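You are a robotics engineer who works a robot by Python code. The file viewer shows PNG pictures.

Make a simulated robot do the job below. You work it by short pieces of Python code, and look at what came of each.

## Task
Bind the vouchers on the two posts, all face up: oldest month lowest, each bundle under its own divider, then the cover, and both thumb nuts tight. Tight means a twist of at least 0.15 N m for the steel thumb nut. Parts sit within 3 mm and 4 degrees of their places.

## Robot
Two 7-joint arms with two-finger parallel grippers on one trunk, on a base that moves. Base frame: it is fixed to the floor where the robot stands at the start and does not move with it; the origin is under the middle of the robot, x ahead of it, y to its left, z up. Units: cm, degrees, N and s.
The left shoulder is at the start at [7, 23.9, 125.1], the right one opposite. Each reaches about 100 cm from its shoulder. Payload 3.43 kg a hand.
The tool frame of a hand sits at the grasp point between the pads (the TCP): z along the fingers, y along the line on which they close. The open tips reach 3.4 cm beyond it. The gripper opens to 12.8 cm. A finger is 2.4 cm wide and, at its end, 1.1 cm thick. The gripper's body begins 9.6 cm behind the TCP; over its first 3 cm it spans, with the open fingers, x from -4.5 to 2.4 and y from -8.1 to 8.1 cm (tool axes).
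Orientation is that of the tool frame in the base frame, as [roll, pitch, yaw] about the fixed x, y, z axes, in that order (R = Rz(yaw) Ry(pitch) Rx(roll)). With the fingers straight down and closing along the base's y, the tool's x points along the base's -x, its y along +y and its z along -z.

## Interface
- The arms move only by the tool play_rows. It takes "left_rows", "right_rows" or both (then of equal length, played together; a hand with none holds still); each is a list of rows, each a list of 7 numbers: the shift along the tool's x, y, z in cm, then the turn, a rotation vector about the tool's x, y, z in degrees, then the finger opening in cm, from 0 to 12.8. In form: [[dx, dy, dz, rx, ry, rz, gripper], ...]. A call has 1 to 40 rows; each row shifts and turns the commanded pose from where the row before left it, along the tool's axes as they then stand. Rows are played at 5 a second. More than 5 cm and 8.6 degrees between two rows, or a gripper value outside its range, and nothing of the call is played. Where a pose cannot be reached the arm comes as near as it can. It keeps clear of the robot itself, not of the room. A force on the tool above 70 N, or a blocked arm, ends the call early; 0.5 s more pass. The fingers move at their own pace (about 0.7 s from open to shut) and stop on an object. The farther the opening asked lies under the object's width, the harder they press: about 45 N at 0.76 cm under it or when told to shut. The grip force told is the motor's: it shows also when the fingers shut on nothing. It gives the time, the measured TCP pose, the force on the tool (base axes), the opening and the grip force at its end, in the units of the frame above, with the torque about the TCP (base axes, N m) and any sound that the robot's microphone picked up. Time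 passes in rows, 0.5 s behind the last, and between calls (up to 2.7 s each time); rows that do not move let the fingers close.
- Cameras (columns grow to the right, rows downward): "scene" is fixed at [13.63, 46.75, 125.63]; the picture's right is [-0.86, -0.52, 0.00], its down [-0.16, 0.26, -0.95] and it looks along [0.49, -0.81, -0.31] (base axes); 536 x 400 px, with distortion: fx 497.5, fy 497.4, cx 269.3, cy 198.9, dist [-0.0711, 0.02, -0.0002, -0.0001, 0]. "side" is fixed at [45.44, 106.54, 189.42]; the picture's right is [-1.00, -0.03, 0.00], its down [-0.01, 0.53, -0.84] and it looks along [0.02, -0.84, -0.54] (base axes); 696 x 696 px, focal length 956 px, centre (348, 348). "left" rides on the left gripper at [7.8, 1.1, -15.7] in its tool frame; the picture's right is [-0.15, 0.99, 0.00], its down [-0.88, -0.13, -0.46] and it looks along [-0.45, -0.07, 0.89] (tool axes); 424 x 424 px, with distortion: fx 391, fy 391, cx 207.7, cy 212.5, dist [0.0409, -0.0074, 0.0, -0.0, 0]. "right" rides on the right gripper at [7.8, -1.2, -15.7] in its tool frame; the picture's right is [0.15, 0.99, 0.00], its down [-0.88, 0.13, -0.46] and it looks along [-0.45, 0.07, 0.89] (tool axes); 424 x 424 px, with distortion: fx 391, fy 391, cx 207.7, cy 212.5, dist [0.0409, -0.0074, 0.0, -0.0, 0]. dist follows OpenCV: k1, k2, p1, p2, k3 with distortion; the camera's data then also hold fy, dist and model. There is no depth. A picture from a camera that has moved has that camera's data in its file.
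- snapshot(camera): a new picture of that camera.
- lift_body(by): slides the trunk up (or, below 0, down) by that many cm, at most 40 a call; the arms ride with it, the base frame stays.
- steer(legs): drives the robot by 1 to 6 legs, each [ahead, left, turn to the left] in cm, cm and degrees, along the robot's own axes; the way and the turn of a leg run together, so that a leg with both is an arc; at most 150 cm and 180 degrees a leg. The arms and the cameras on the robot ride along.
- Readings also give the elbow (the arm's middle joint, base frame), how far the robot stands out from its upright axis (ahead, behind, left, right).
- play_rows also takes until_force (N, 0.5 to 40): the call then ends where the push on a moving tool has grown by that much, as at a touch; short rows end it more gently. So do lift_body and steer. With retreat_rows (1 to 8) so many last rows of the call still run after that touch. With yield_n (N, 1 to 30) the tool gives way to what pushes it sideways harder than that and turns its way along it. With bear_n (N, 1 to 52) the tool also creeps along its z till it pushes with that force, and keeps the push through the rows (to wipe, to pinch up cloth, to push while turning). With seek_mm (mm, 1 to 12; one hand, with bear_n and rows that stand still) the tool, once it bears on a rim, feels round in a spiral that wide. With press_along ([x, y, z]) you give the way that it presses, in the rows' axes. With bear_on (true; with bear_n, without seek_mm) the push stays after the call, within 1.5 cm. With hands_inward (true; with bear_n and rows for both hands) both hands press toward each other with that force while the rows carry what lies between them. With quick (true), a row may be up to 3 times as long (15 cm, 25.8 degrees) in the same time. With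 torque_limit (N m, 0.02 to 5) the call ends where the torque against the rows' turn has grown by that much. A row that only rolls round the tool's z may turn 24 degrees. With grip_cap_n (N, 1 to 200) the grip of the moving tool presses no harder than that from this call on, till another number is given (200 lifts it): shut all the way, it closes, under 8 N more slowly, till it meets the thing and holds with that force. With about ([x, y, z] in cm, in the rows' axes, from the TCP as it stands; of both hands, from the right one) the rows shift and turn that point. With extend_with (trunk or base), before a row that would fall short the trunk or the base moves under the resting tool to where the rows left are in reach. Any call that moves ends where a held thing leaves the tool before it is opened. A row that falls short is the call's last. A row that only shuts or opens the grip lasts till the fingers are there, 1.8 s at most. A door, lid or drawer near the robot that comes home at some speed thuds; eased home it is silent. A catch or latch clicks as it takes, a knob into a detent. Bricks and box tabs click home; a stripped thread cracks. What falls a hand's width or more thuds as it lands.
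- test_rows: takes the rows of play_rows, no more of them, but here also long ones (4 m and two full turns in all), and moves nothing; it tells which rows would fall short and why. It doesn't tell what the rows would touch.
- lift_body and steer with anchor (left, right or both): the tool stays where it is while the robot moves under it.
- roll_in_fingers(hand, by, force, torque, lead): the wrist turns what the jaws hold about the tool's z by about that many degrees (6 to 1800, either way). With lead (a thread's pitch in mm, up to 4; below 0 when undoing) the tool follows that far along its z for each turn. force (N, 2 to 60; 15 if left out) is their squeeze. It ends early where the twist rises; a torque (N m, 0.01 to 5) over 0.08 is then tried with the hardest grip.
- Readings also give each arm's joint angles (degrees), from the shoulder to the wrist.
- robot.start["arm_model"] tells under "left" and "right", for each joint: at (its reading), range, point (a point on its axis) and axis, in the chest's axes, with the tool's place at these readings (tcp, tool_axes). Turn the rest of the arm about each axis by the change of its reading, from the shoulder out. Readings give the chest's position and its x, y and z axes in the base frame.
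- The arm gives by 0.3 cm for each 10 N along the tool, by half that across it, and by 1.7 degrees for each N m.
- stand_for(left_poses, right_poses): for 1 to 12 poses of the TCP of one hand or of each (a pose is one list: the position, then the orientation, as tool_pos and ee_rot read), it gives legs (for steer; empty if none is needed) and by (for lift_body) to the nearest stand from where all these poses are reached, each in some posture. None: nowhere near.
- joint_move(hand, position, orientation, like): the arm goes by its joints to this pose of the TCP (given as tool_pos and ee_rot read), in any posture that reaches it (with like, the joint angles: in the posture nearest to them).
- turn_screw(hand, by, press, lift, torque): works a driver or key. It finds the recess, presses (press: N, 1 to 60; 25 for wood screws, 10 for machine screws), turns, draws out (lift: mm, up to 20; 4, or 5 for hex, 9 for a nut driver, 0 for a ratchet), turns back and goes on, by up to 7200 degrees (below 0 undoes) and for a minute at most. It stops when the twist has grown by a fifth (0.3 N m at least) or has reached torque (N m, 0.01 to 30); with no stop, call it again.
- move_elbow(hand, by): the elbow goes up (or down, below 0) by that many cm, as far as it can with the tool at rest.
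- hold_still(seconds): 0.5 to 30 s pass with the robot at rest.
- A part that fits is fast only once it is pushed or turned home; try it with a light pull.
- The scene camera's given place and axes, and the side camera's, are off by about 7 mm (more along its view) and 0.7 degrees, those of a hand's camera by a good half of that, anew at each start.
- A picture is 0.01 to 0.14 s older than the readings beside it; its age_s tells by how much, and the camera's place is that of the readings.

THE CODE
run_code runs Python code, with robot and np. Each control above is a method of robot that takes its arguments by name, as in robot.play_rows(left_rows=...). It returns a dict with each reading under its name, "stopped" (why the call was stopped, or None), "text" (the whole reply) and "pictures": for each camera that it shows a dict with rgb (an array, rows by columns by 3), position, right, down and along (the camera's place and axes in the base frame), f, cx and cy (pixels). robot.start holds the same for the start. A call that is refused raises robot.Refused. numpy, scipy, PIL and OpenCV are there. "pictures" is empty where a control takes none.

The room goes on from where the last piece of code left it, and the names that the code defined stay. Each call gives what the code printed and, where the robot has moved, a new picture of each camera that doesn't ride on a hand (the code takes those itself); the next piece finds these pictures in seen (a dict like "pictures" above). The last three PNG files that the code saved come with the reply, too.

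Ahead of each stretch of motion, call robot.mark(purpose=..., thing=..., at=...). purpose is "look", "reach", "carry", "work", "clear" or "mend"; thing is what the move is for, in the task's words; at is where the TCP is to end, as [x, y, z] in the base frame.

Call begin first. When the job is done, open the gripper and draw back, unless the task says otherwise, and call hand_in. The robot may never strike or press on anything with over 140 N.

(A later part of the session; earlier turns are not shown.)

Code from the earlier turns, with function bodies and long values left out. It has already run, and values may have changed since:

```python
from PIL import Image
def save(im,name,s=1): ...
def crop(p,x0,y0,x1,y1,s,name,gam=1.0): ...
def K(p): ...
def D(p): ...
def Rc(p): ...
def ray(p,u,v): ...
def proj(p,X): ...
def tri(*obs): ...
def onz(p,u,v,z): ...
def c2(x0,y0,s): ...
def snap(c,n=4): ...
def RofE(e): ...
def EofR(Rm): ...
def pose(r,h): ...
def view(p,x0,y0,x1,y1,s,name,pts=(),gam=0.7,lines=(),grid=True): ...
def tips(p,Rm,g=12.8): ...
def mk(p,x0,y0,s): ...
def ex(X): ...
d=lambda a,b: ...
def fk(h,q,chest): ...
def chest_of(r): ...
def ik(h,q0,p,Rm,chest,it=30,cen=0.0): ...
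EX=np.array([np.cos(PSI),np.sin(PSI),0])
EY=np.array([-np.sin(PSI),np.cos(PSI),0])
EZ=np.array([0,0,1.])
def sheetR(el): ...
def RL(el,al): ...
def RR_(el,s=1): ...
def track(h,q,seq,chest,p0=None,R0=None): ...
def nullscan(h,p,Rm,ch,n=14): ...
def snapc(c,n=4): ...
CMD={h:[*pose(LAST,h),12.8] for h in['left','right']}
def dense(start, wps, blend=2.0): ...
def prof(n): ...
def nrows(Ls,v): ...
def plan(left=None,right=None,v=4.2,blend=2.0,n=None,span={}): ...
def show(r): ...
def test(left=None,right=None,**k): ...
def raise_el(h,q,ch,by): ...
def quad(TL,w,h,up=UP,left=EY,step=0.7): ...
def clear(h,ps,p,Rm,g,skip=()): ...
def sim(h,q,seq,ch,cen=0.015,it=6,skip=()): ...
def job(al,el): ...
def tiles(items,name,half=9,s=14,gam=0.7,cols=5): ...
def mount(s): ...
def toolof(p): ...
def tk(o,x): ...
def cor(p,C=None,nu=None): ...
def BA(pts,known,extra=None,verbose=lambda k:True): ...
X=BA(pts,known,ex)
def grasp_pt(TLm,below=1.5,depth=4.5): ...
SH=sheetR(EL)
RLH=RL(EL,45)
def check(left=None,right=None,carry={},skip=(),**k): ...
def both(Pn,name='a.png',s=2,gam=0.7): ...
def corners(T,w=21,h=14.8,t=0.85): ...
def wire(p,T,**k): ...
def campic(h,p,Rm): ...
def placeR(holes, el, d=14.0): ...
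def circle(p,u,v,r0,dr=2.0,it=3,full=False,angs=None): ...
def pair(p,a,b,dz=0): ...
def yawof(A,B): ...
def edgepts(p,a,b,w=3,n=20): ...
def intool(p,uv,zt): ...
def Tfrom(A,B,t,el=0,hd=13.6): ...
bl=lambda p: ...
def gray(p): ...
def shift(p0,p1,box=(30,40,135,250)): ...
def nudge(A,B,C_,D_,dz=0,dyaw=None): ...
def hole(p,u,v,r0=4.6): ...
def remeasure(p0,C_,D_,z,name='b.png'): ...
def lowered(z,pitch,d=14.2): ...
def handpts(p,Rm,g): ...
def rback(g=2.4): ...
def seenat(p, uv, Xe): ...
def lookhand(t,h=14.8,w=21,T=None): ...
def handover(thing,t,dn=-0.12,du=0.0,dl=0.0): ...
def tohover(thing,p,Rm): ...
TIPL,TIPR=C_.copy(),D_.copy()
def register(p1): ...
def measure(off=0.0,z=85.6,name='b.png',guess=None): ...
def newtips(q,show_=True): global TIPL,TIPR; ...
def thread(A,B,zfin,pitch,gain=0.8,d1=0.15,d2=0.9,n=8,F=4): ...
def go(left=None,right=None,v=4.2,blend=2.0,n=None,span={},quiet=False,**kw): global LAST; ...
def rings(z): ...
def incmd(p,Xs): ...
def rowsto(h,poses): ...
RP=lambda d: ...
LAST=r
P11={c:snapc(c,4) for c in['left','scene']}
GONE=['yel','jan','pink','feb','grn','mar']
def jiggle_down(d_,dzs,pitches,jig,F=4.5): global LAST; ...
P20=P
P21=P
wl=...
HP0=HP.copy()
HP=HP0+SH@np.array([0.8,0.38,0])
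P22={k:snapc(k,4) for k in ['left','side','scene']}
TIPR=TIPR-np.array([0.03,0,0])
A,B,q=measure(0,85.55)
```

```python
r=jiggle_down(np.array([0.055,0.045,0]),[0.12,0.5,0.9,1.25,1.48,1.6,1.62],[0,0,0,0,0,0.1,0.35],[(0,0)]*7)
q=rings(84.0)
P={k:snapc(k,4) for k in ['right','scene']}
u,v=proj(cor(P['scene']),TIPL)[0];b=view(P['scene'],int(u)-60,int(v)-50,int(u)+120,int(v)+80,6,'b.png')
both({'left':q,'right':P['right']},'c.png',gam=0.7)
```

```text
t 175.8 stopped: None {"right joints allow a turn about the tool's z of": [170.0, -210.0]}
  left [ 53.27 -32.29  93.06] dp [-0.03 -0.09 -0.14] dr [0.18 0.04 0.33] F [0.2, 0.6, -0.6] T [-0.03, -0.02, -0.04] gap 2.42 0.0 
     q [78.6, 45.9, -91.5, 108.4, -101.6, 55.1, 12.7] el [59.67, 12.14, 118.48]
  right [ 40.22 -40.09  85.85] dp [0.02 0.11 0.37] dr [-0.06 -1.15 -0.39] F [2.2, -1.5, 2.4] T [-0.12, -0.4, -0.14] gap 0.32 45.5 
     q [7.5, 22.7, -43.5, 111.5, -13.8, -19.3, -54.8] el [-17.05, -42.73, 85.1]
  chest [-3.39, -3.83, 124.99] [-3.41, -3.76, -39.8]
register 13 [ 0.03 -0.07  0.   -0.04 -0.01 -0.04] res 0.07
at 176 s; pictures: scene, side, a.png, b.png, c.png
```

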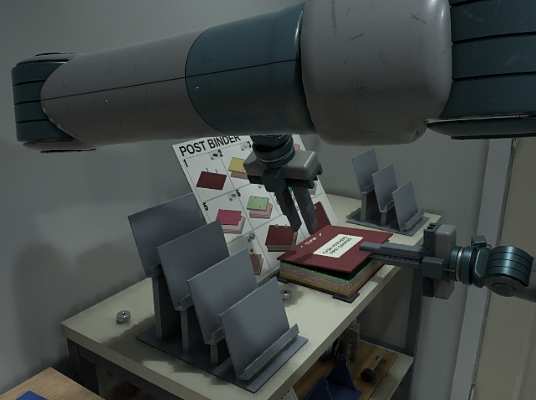

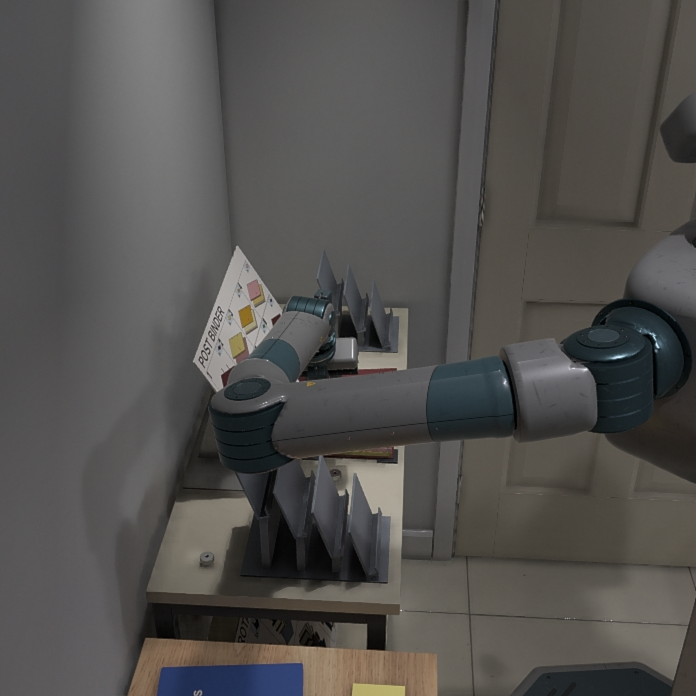

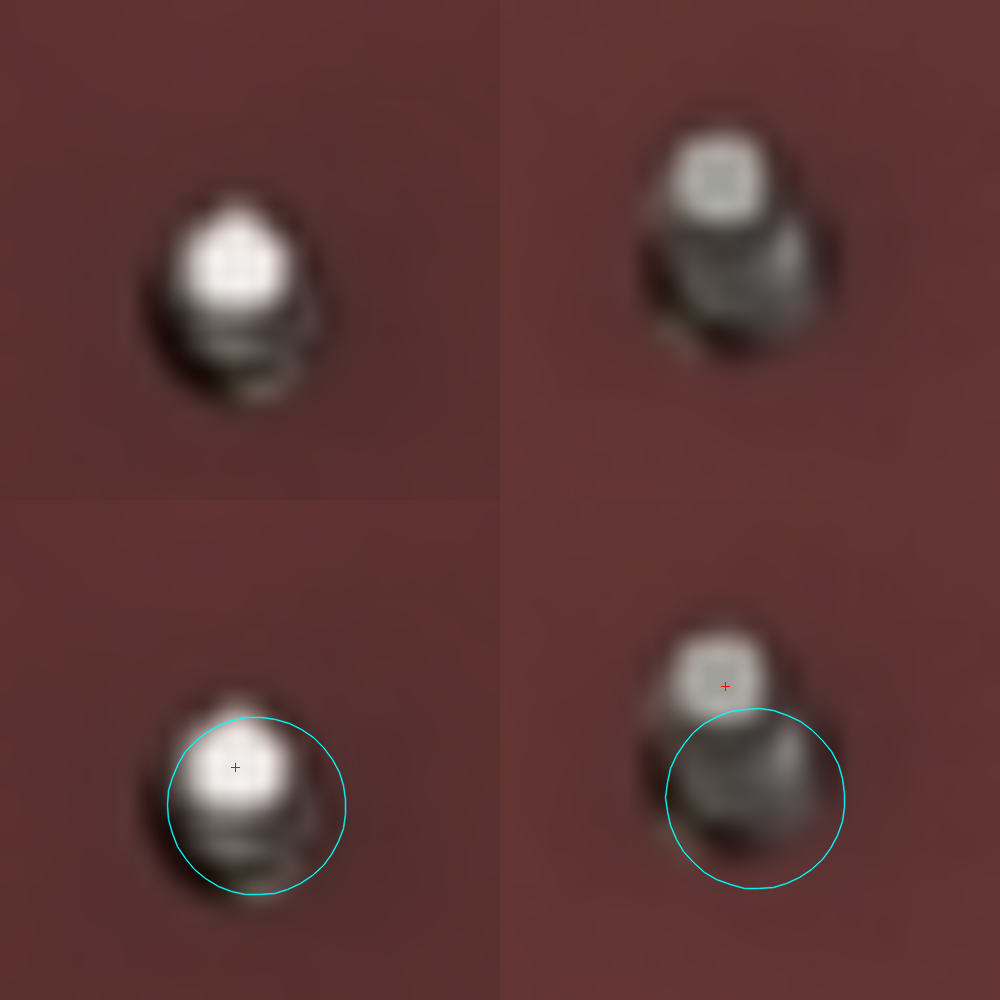

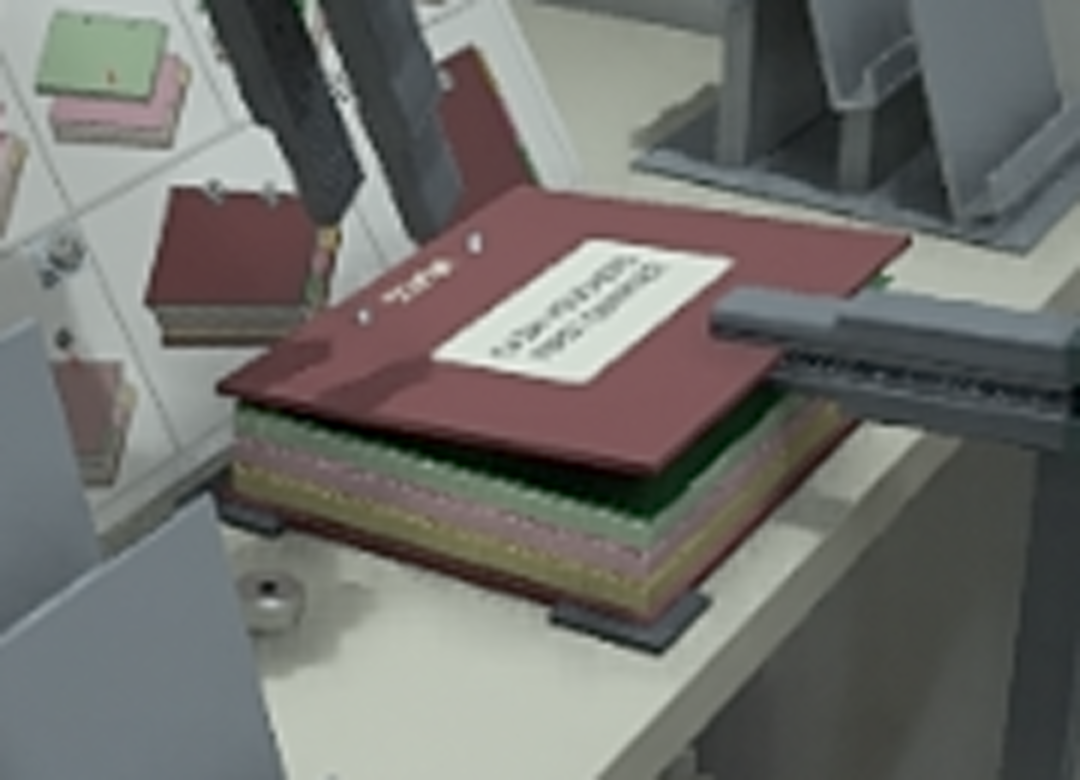

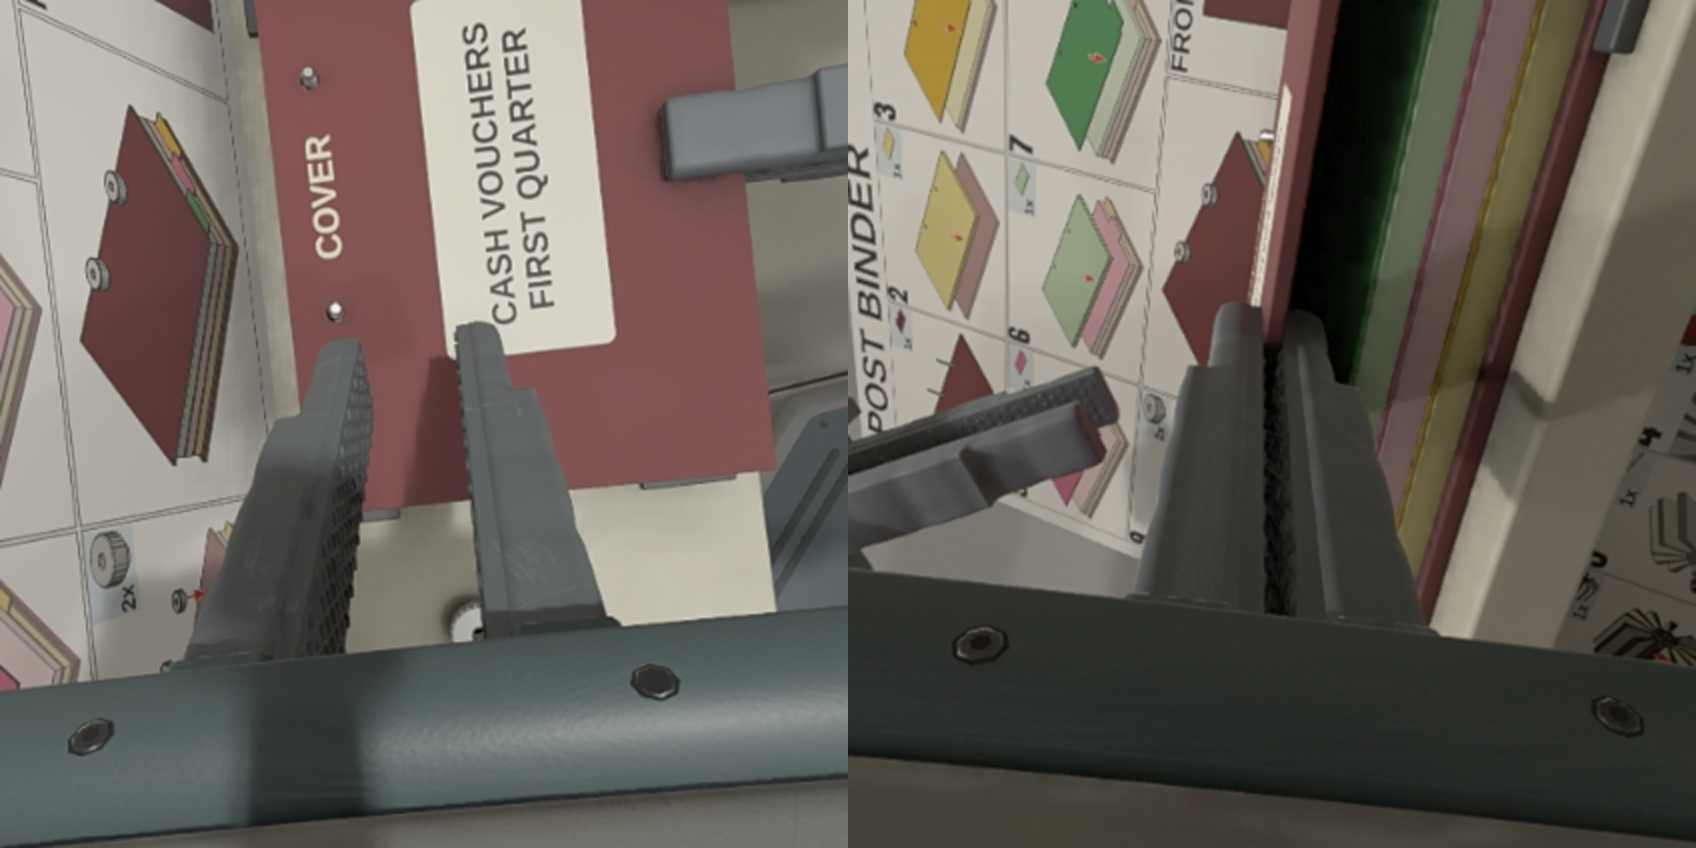

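```python
r=jiggle_down(np.array([0,0,0]),[0,0.02,0.04,0.04],[0,0,0,0],[(0.02,-0.06),(0.04,-0.13),(0.05,-0.18),(0.05,-0.18)],F=6)
q=rings(84.0)
P={k:snapc(k,4) for k in ['right','scene']}
u,v=proj(cor(P['scene']),TIPL)[0];b=view(P['scene'],int(u)-60,int(v)-50,int(u)+120,int(v)+80,6,'b.png')
```

```text
t 176.9 stopped: None {"right joints allow a turn about the tool's z of": [170.0, -210.0]}
  left [ 53.24 -32.29  93.06] dp [-0.06 -0.09 -0.14] dr [0.18 0.04 0.33] F [1.0, 0.0, -0.8] T [-0.03, 0.01, 0.02] gap 2.42 0.1 
     q [78.6, 45.9, -91.5, 108.4, -101.6, 55.1, 12.6] el [59.67, 12.14, 118.48]
  right [ 40.31 -40.23  85.65] dp [0.06 0.15 0.21] dr [-0.12 -0.35  0.01] F [-2.3, 1.0, 0.0] T [-0.02, -0.04, 0.07] gap 0.32 45.2 
     q [8.3, 23.4, -44.3, 111.4, -12.9, -19.8, -54.7] el [-16.7, -43.29, 85.54]
  chest [-3.43, -3.82, 124.98] [-3.41, -3.75, -39.8]
register 12 [ 0.02 -0.02  0.06 -0.14  0.03 -0.03] res 0.05
at 177 s; pictures: scene, side, a.png, b.png
```

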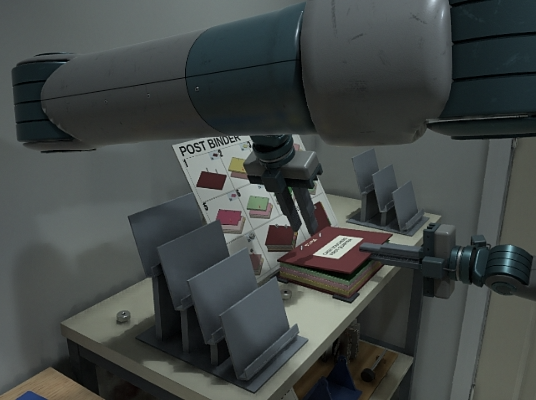

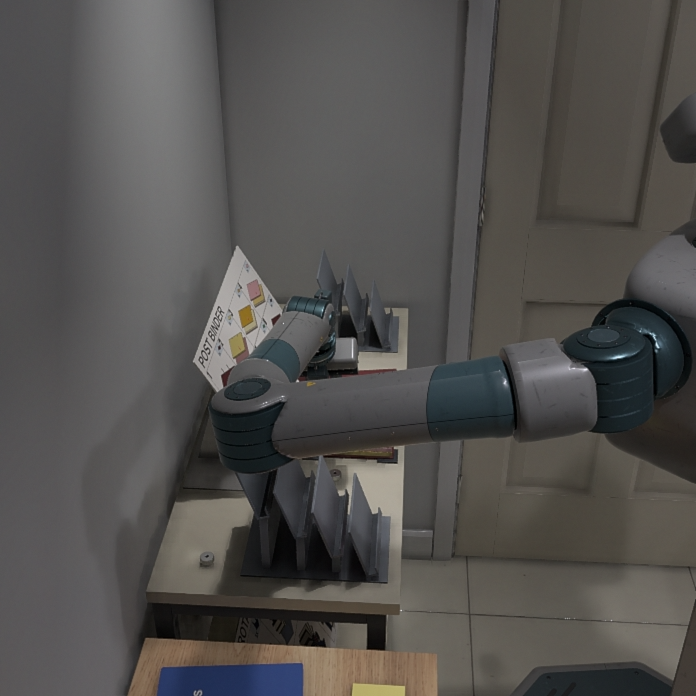

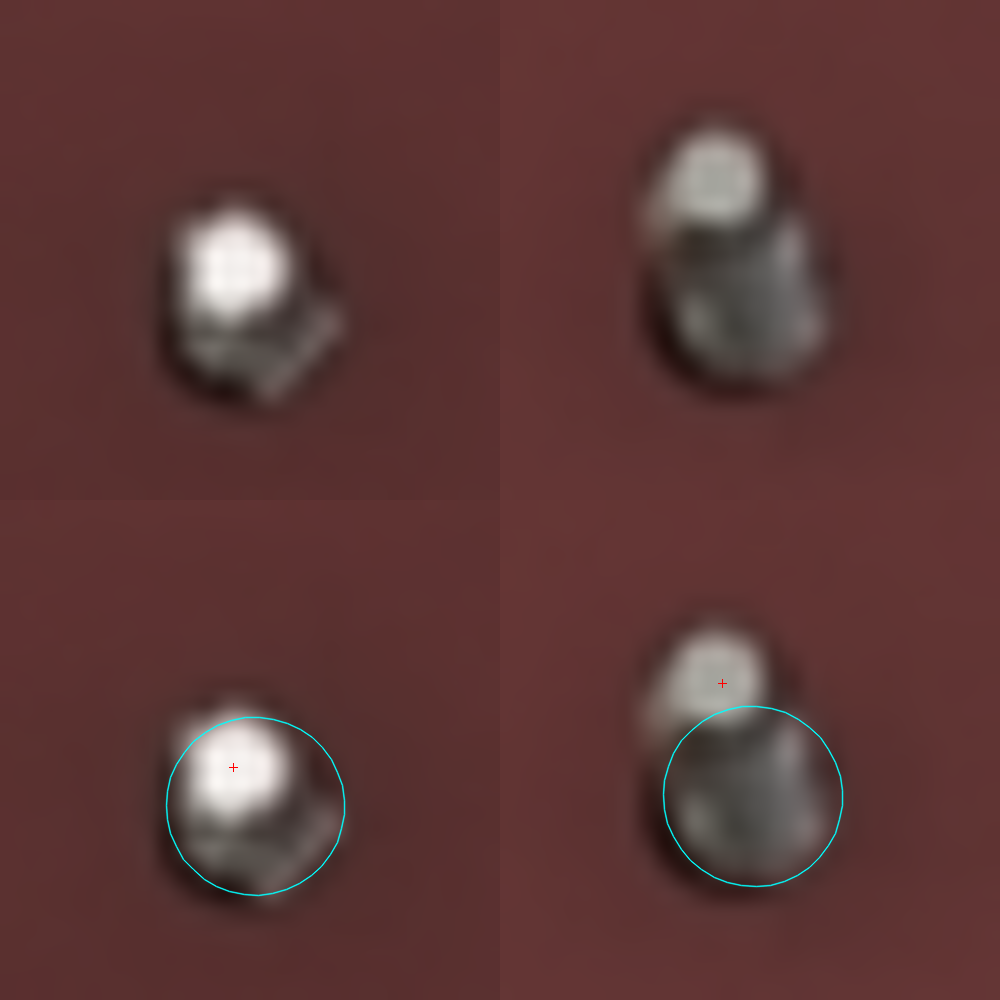

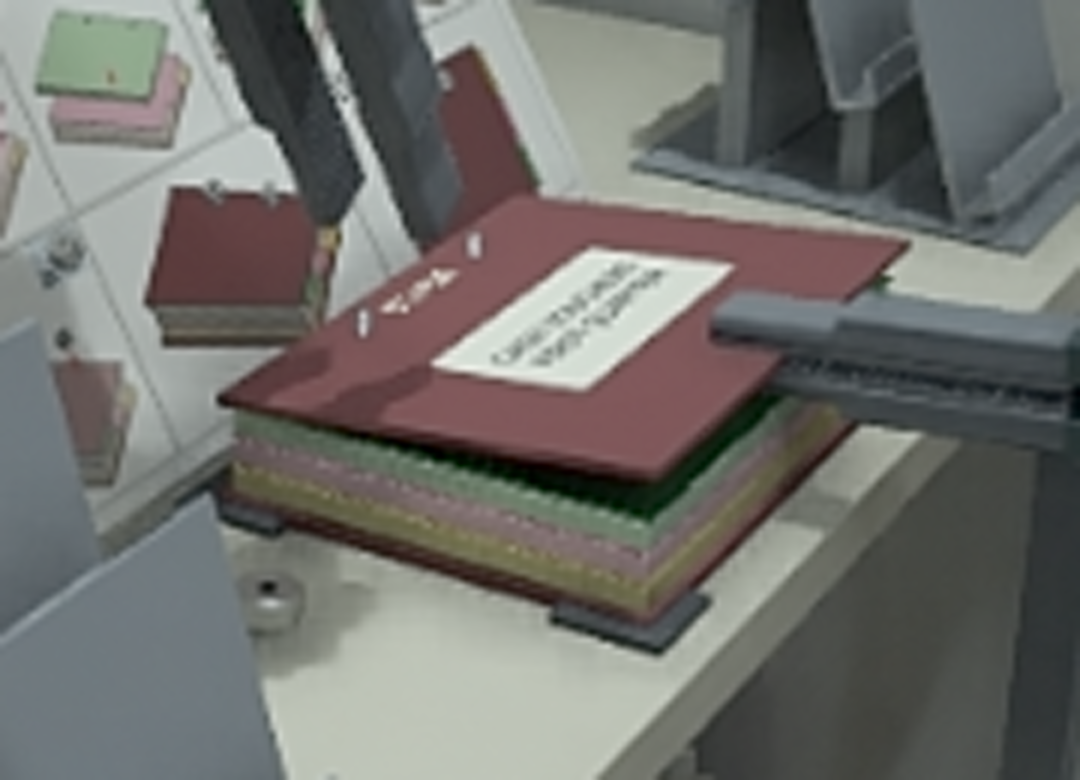

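```python
def boxl(p,pos,Rm,x0,x1,y0,y1,z0,z1):
    L=[]
    for a in(x0,x1):
        for b in(y0,y1): L.append([[a,b,z0],[a,b,z1]])
        for c in(z0,z1): L.append([[a,y0,c],[a,y1,c]])
    for b in(y0,y1):
        for c in(z0,z1): L.append([[x0,b,c],[x1,b,c]])
    return [proj(cor(p),pos+np.array(l)@Rm.T) for l in L]
s=P['scene'];pr,Rr=pose(LAST,'right');pl,Rl=pose(LAST,'left')
a=view(s,400,200,536,320,7,None,lines=boxl(s,pr,Rr,-2.4,2.4,-6.2,6.2,-9.6,-12.6),gam=0.6)
b=view(s,215,125,351,245,7,None,lines=boxl(s,pl,Rl,-2.4,2.4,-6.2,6.2,-9.6,-12.6),gam=0.6)
save(np.hstack([a,b]),'a.png')
s=P20['scene'];pl,Rl=toolof(P20['left'])
view(s,0,110,200,250,7,'b.png',lines=boxl(s,pl,Rl,-2.4,2.4,-6.2,6.2,-9.6,-12.6),gam=0.6)
L=[]
for nm,p_ in(('P11',P11['left']),('P20',P20['left']),('P21',P21['left']),('side',P22['side']),('scene',P22['scene'])):
    for k in('nut1','nut2'):
        u,v=proj(cor(p_),X[k])[0]
        if 0<u<690 and 0<v<690: L.append((nm+k,(p_,max(u,20),max(v,20))))
tiles(L,'c.png',20,9,0.8,5)
```

```text
at 177 s; pictures: a.png, b.png, c.png
```

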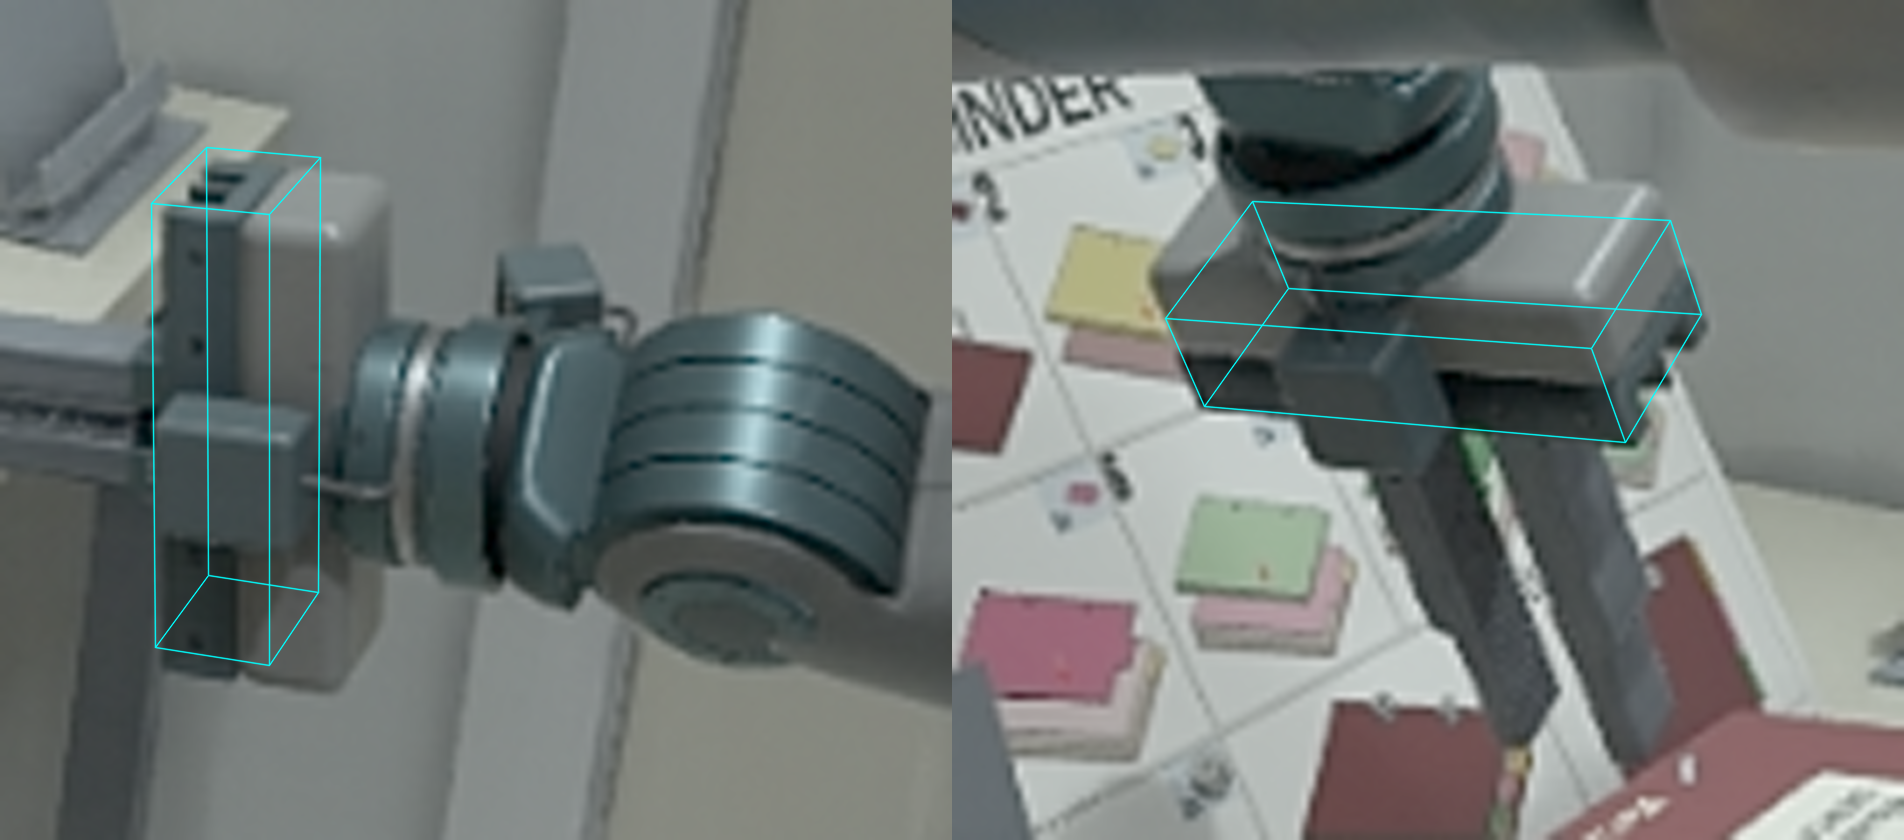

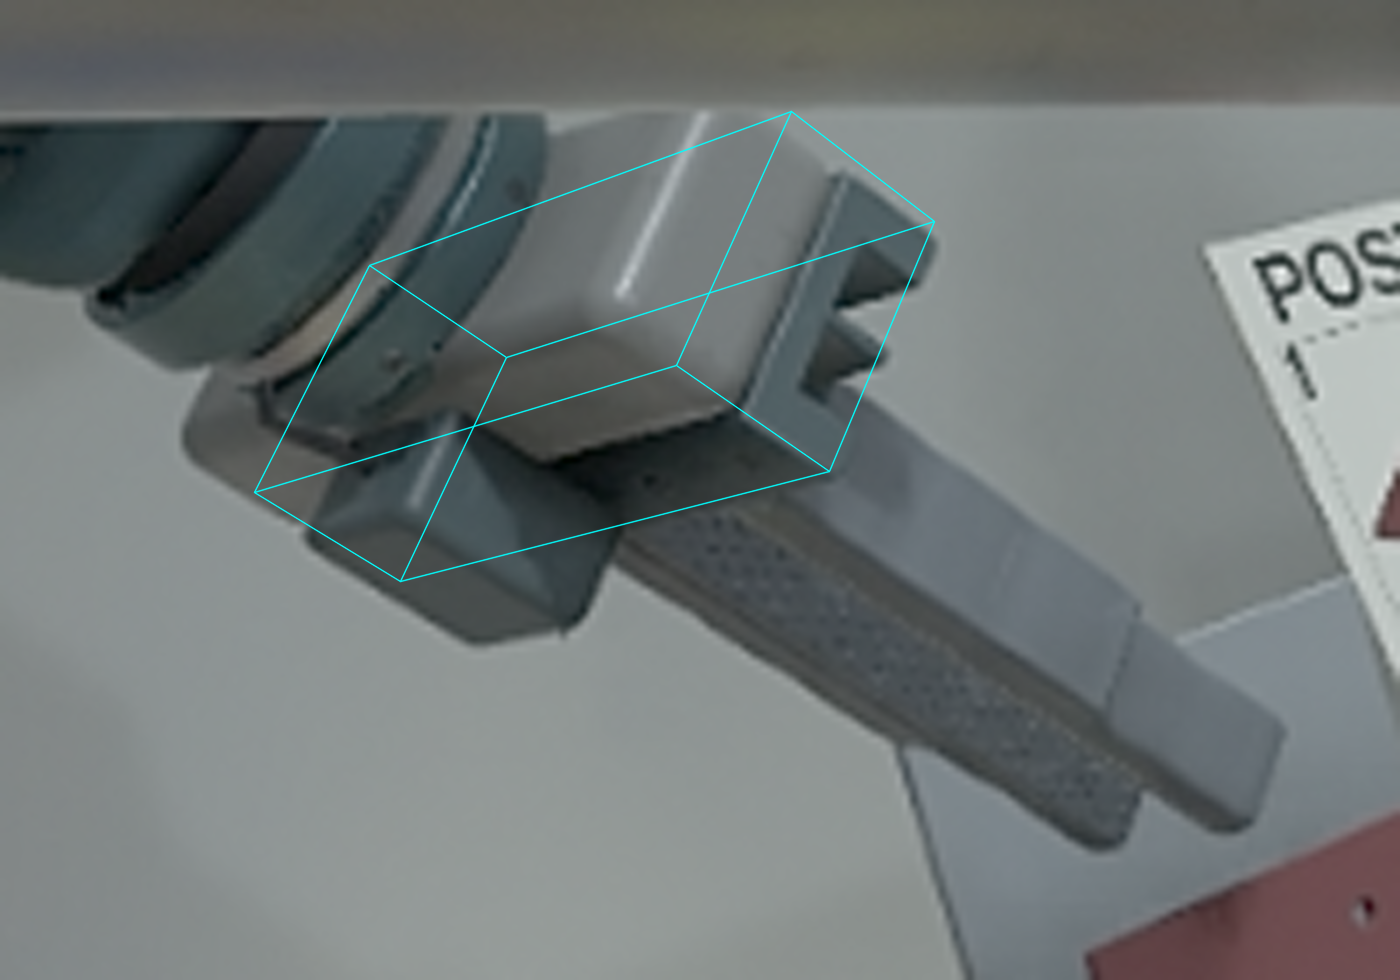

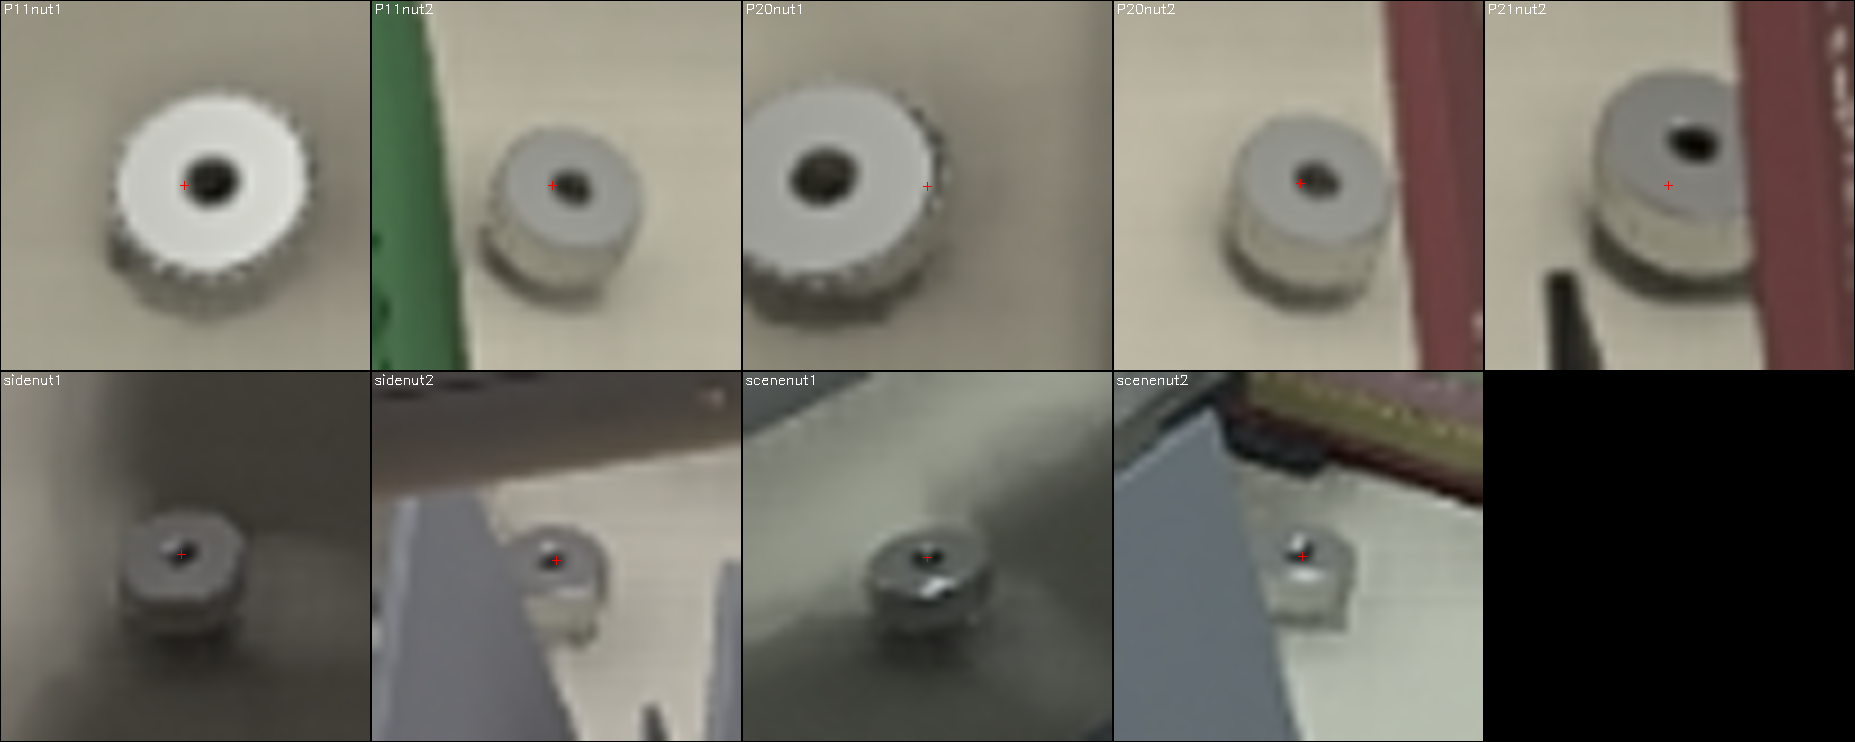

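```python
def tl(p_,k,x,y,col,row):
    u,v=proj(cor(p_),X[k])[0];u=int(round(max(u,20)))-20;v=int(round(max(v,20)))-20
    return (cor(p_),u+(x-1-371*col+.5)/9-.5,v+(y-1-371*row+.5)/9-.5)
o1=[tl(P11['left'],'nut1',211,182,0,0),tl(P20['left'],'nut1',824,177,2,0),tl(P22['side'],'nut1',181,552,0,1),tl(P22['scene'],'nut1',928,556,2,1)]
o2=[tl(P11['left'],'nut2',571,187,1,0),tl(P20['left'],'nut2',1316,180,3,0),tl(P21['left'],'nut2',1690,143,4,0),tl(P22['side'],'nut2',551,559,1,1),tl(P22['scene'],'nut2',1300,551,3,1)]
print(tri(*o1),tri(*o1[:2]));print(tri(*o2),tri(*o2[:3]))
for z in(80.6,80.9): print(z,[onz(*o,z) for o in o1],[onz(*o,z) for o in o2])
a=view(P20['left'],20,160,70,210,14,None);b=view(P22['side'],225,470,275,520,14,None);c=view(P22['scene'],110,195,160,245,14,None);save(np.hstack([a,b,c]),'a.png')
RD=RL(90,90);print(RD)
ch=chest_of(LAST)
q=sim('left',LAST['left_joint angles'],[('over2',[52,-24.3,88],RD),('n2',[52,-24.3,83.2],RD),('up',[53,-28,91],RD),('R',[54.8,-44.7,88.5],RD),('up',[55,-40,100],RD),('hi',[57,-20,108],RD),('hi2',[69,-2,107],RD),('dn',[73.3,-2,90],RD),('n1',[71.3,-3.05,83.2],RD),('dn',[73.3,-2,90],RD),('hi2',[69,-2,107],RD),('hi',[57,-20,108],RD),('L',[55.1,-36.7,88.5],RD)],ch,skip=GONE)
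print([j['range'] for j in robot.start['arm_model']['left']['joints']] if 'joints' in robot.start['arm_model']['left'] else robot.start['arm_model']['left'])
```

```text
(array([71.15, -3.02, 80.97]), [0.13, 0.13, 0.18, 0.08]) (array([70.99, -2.99, 81.24]), [0.03, 0.03])
(array([ 51.68, -24.  ,  81.  ]), [0.06, 0.08, 0.07, 0.19, 0.06]) (array([ 51.6 , -24.1 ,  80.92]), [0.03, 0.04, 0.02])
80.6 [array([71.06, -3.12, 80.6 ]), array([71.14, -3.2 , 80.6 ]), array([71.41, -3.38, 80.6 ]), array([71.7 , -3.39, 80.6 ])] [array([ 51.48, -24.31,  80.6 ]), array([ 51.54, -24.41,  80.6 ]), array([ 51.52, -24.4 ,  80.6 ]), array([ 51.88, -24.4 ,  80.6 ]), array([ 51.96, -24.53,  80.6 ])]
80.9 [array([71.03, -3.05, 80.9 ]), array([71.07, -3.12, 80.9 ]), array([71.34, -3.07, 80.9 ]), array([71.31, -3.05, 80.9 ])] [array([ 51.59, -24.09,  80.9 ]), array([ 51.61, -24.17,  80.9 ]), array([ 51.58, -24.11,  80.9 ]), array([ 51.86, -24.04,  80.9 ]), array([ 51.7 , -24.05,  80.9 ])]
[[-0.04 -1.   -0.  ]
 [-1.    0.04 -0.  ]
 [ 0.    0.   -1.  ]]
left over2 [  82.   40. -100.  107. -101.   77.   17.] err 0.00 j6min 56 elbow [ 60.   8. 120.] clear 6.9 rack2/body
left n2 [  78.   39. -101.  104. -105.   74.   16.] err 0.00 j6min 74 elbow [ 59.   7. 117.] clear 5.8 rack1/body
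left up [ 84.  36. -98. 102. -97.  80.  15.] err 0.00 j6min 74 elbow [ 59.   5. 121.] clear 5.9 rack1/body
left R [ 82.  13. -96.  65. -94.  79.   1.] err 0.00 j6min 79 elbow [ 53. -12. 119.] clear 6.5 sign/body
left up [ 91.  21. -94.  80. -88.  87.   6.] err 0.00 j6min 79 elbow [ 57.  -6. 126.] clear 6.8 sign/body
left hi [100.  48. -93. 108. -83.  92.   8.] err 0.00 j6min 86 elbow [ 60.  14. 130.] clear 12.3 sign/body
left hi2 [101.  69. -95. 102. -85.  94. -20.] err 0.00 j6min 91 elbow [ 56.  29. 128.] clear 5.9 wall/body
left dn [  85.   65. -100.   91.  -93.   75.  -26.] err 0.00 j6min 75 elbow [ 57.  26. 122.] clear 1.7 wall/body
left n1 [  77.   63. -100.   91.  -96.   69.  -23.] err 0.00 j6min 68 elbow [ 57.  25. 119.] clear 1.0 rack3/body
left dn [ 82.  65. -97.  91. -94.  76. -27.] err 0.00 j6min 68 elbow [ 57.  26. 122.] clear 1.0 rack3/body
left hi2 [ 97.  69. -90. 102. -86.  96. -20.] err 0.00 j6min 77 elbow [ 56.  29. 127.] clear 1.9 rack3/body
left hi [ 98.  48. -91. 108. -83.  93.   8.] err 0.00 j6min 93 elbow [ 60.  14. 129.] clear 6.5 wall/body
left L [ 83.  24. -98.  83. -95.  78.   7.] err 0.00 j6min 78 elbow [ 57.  -4. 119.] clear 6.5 sign/body
{'at': [101.88, 1.71, -78.96, 76.93, -80.83, 103.52, -102.53], 'range': [[-66.0, 170.0], [-23.0, 147.0], [-147.0, 147.0], [2.0, 144.0], [-164.0, 164.0], [-115.0, 115.0], [-172.0, 172.0]], 'point': [[6.57, 16.57, 0.03], [6.57, 24.19, 0.01], [19.14, 24.58, 2.7], [48.41, 22.28, 9.61], [53.79, 12.89, 12.68], [58.59, -8.82, 18.12], [58.62, -8.84, 12.62]], 'axis': [[0.0, -1.0, 0.0019], [-0.2092, 0.0019, 0.9779], [-0.9774, -0.0302, -0.2091], [0.2109, -0.1934, -0.9582], [-0.2099, 0.9484, -0.2376], [0.9761, 0.2173, 0.0047], [-0.0054, 0.0028, 1.0]], 'slides': [False, False, False, False, False, False, False], 'tcp': [58.72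, -8.89, -5.48], 'tool_axes': [[-1.0, -0.0003, -0.0054], [-0.0003, 1.0, -0.0028], [0.0054, -0.0028, -1.0]]}
at 177 s; pictures: none, as the robot has not moved
```

```python
c=CMD['right']
robot.mark(purpose="clear",thing="cover",at=(c[0]-EX*6).round(1).tolist())
r=go(right=[(c[0],c[1],0.85)],n=1)
q=rings(84.0)
P={k:snapc(k,4) for k in ['right','scene']}
u,v=proj(cor(P['scene']),TIPL)[0];b=view(P['scene'],int(u)-60,int(v)-50,int(u)+120,int(v)+80,6,'b.png')
a=view(P20['left'],20,160,70,210,14,None);b=view(P22['side'],225,470,275,520,14,None);c_=view(P22['scene'],110,195,160,245,14,None);Image.fromarray(np.hstack([a,b,c_])).save('c.png')
```

```text
t 177.8 stopped: None {'left_mean force': [0.06, 0.16, -0.15], 'right_mean force': [-1.77, 0.65, 1.79], "right joints allow a turn about the tool's z of": [170.0, -210.0]}
  left [ 53.26 -32.29  93.06] dp [-0.04 -0.09 -0.14] dr [0.18 0.04 0.33] F [-0.5, 0.0, -0.4] T [0.01, -0.01, 0.02] gap 2.42 0.0 
     q [78.6, 45.9, -91.5, 108.4, -101.6, 55.1, 12.6] el [59.67, 12.14, 118.48]
  right [ 40.35 -40.42  85.69] dp [ 0.1  -0.04  0.25] dr [-0.02 -0.35  0.11] F [-1.0, 0.8, 1.1] T [0.01, 0.01, 0.02] gap 0.8 0.0 
     q [8.6, 23.5, -44.4, 111.3, -12.7, -19.9, -54.6] el [-16.65, -43.49, 85.36]
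  chest [-3.41, -3.82, 124.99] [-3.41, -3.76, -39.8]
register 13 [-0.   -0.05  0.08 -0.05  0.05 -0.02] res 0.04
at 178 s; pictures: scene, side, a.png, b.png
```

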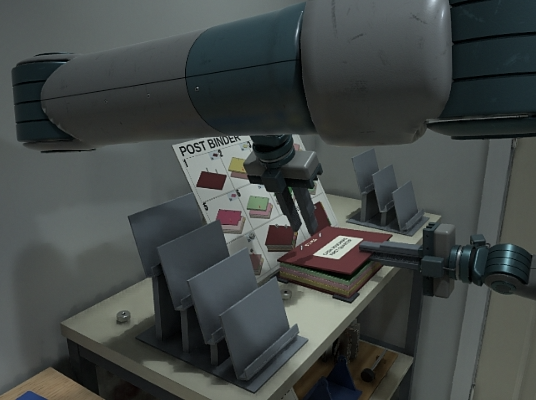

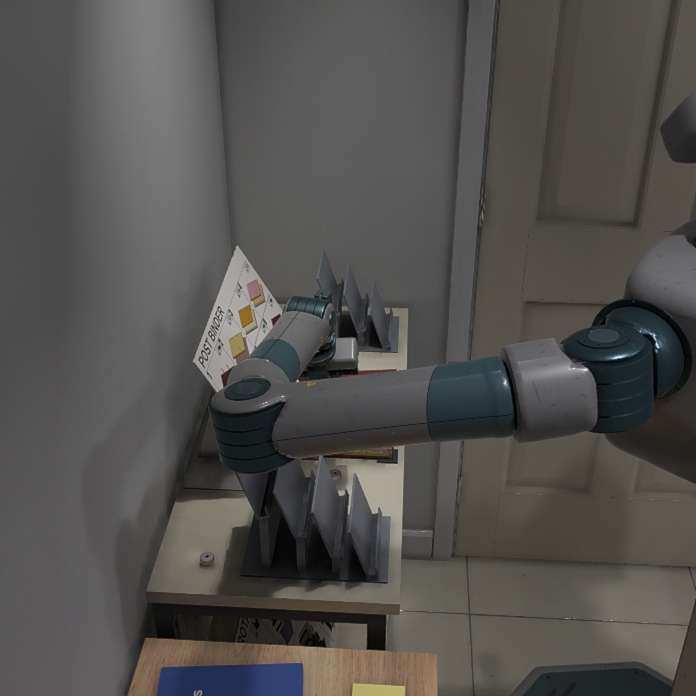

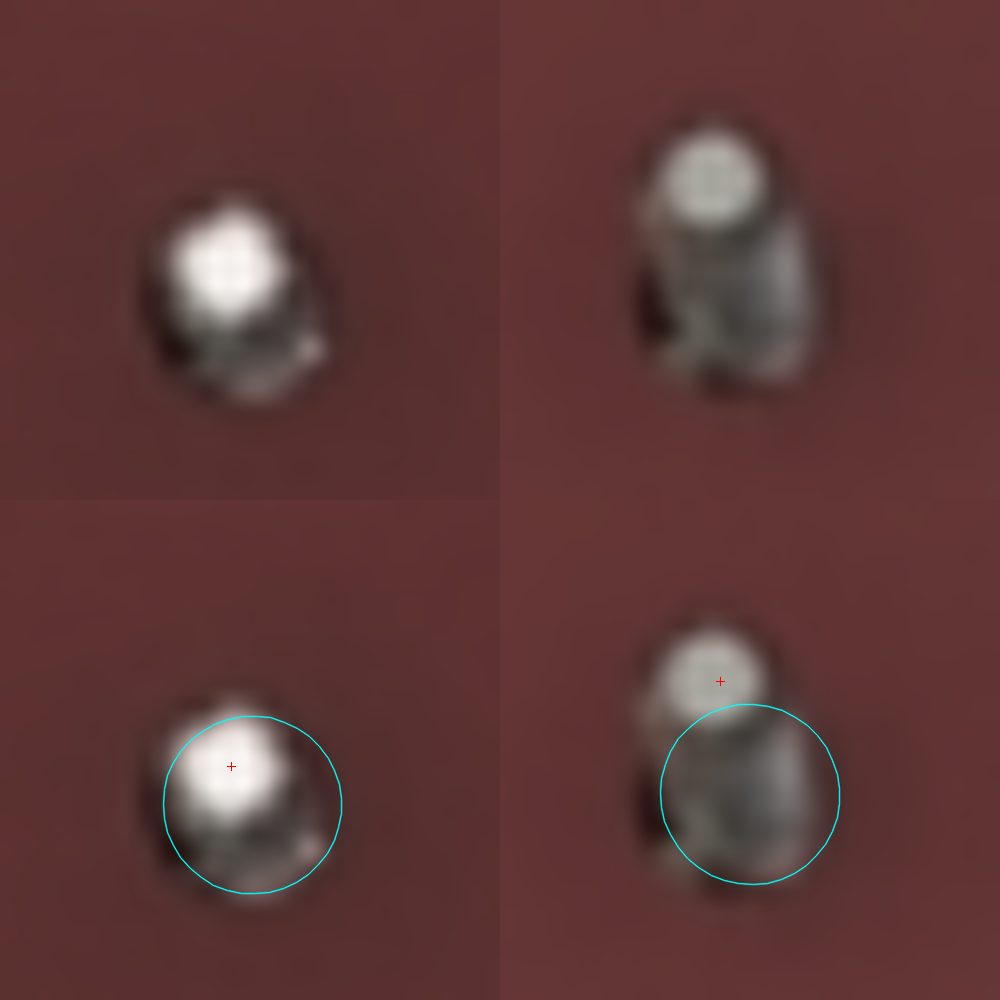

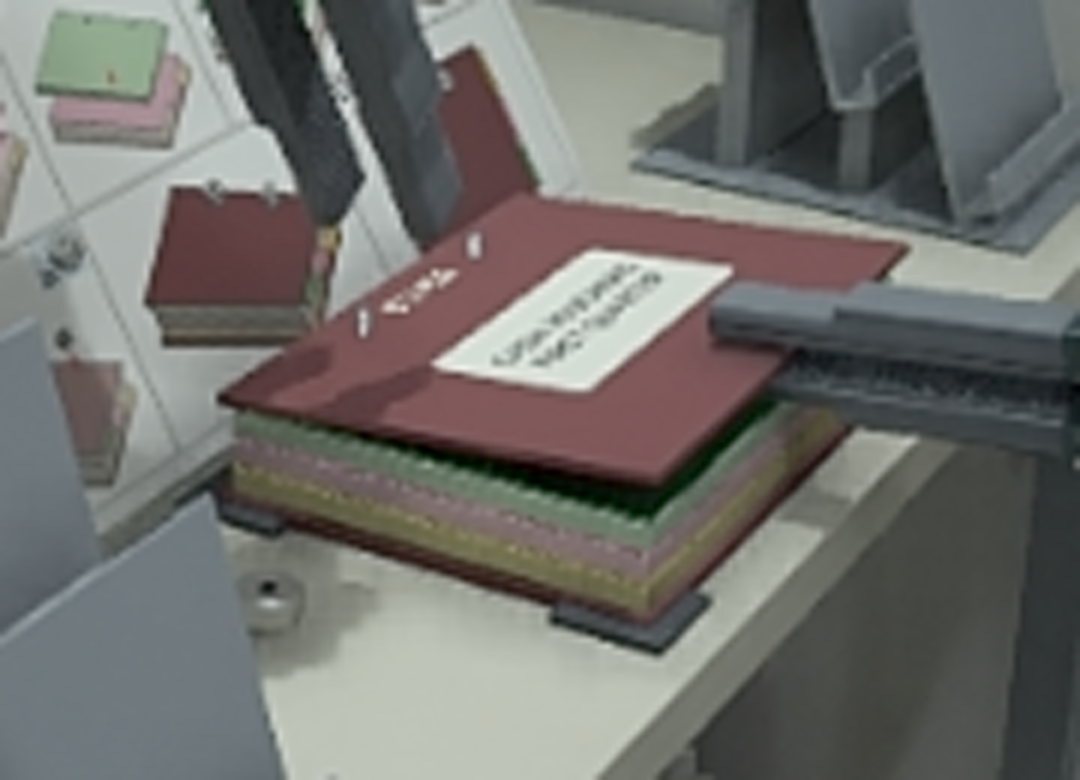

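```python
c=CMD['right'];N2=np.array([51.62,-24.1,80.95]);N1=np.array([71.1,-3.05,80.95])
wr=[(c[0]-EX*5.0,c[1],0.85),(c[0]-EX*7.5+EY*1.5+EZ*2.0,c[1],0.85)]
wl=[([52.1,-25.2,91.3],RL(88,86),3.2),([N2[0]+0.05,N2[1]+0.05,85.6],RD,3.6)]
check(wl,wr,skip=GONE,blend={'left':2,'right':0.7},n=11)
robot.mark(purpose="reach",thing="thumb nut",at=[51.7,-24.1,83.3])
r=go(wl,wr,blend={'left':2,'right':0.7},n=11)
P={k:snapc(k,6) for k in ['left','right','scene','side']};P23=P
view(P['left'],100,60,320,280,5,'a.png',proj(cor(P['left']),N2),gam=0.8)
u,v=proj(cor(P['scene']),TIPL)[0];b=view(P['scene'],int(u)-60,int(v)-50,int(u)+120,int(v)+80,6,'b.png')
view(P['right'],0,0,424,424,2,'c.png',proj(cor(P['right']),[TIPL,TIPR,N2]),gam=0.8);
```

```text
left 11 rows q [  80.   39. -102.  107. -103.   75.   17.] err 0.000 j6 55 75 elbow [ 59.   8. 118.] [((4.3, 8), 'stack/finger'), ((4.9, 11), 'sign/finger'), ((5.8, 11), 'rack1/body'), ((6.4, 11), 'rack2/body'), ((7.8, 11), 'rack0/body')]
right 11 rows q [  0.  29. -42. 123. -14. -22. -54.] err 0.000 j6 -22 -19 elbow [-24. -43.  87.] [((0.1, 0), 'stack/finger'), ((10.3, 0), 'stack/body'), ((15.0, 0), 'stack/arm'), ((15.2, 0), 'sign/finger'), ((24.6, 0), 'rkgrn/finger')]
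between hands [ 9.3  9.6 10.2 11.2 12.5 13.9 15.2 16.2 16.7 16.8 16.2 16. ]
every row is in reach
t 180.4 stopped: None {"left joints allow a turn about the tool's z of": [190.0, -160.0], "right joints allow a turn about the tool's z of": [190.0, -200.0]}
  left [ 51.58 -24.12  85.48] dp [-0.09 -0.07 -0.12] dr [0.1 0.1 0.2] F [-0.1, -0.3, 0.5] T [0.05, -0.03, 0.02] gap 3.44 0.0 
     q [80.9, 39.7, -102.4, 107.8, -102.7, 75.1, 18.1] el [59.28, 7.41, 118.62]
  right [ 32.86 -38.68  87.83] dp [ 0.04 -0.09  0.39] dr [ 0.08 -0.35  0.01] F [0.3, 0.2, -0.2] T [0.01, -0.04, 0.04] gap 0.8 0.1 
     q [-0.3, 29.2, -41.9, 123.6, -14.8, -22.6, -54.4] el [-23.85, -42.63, 86.4]
  chest [-3.36, -3.86, 124.81] [-3.41, -3.76, -39.8]
at 181 s; pictures: scene, side, a.png, b.png, c.png
```

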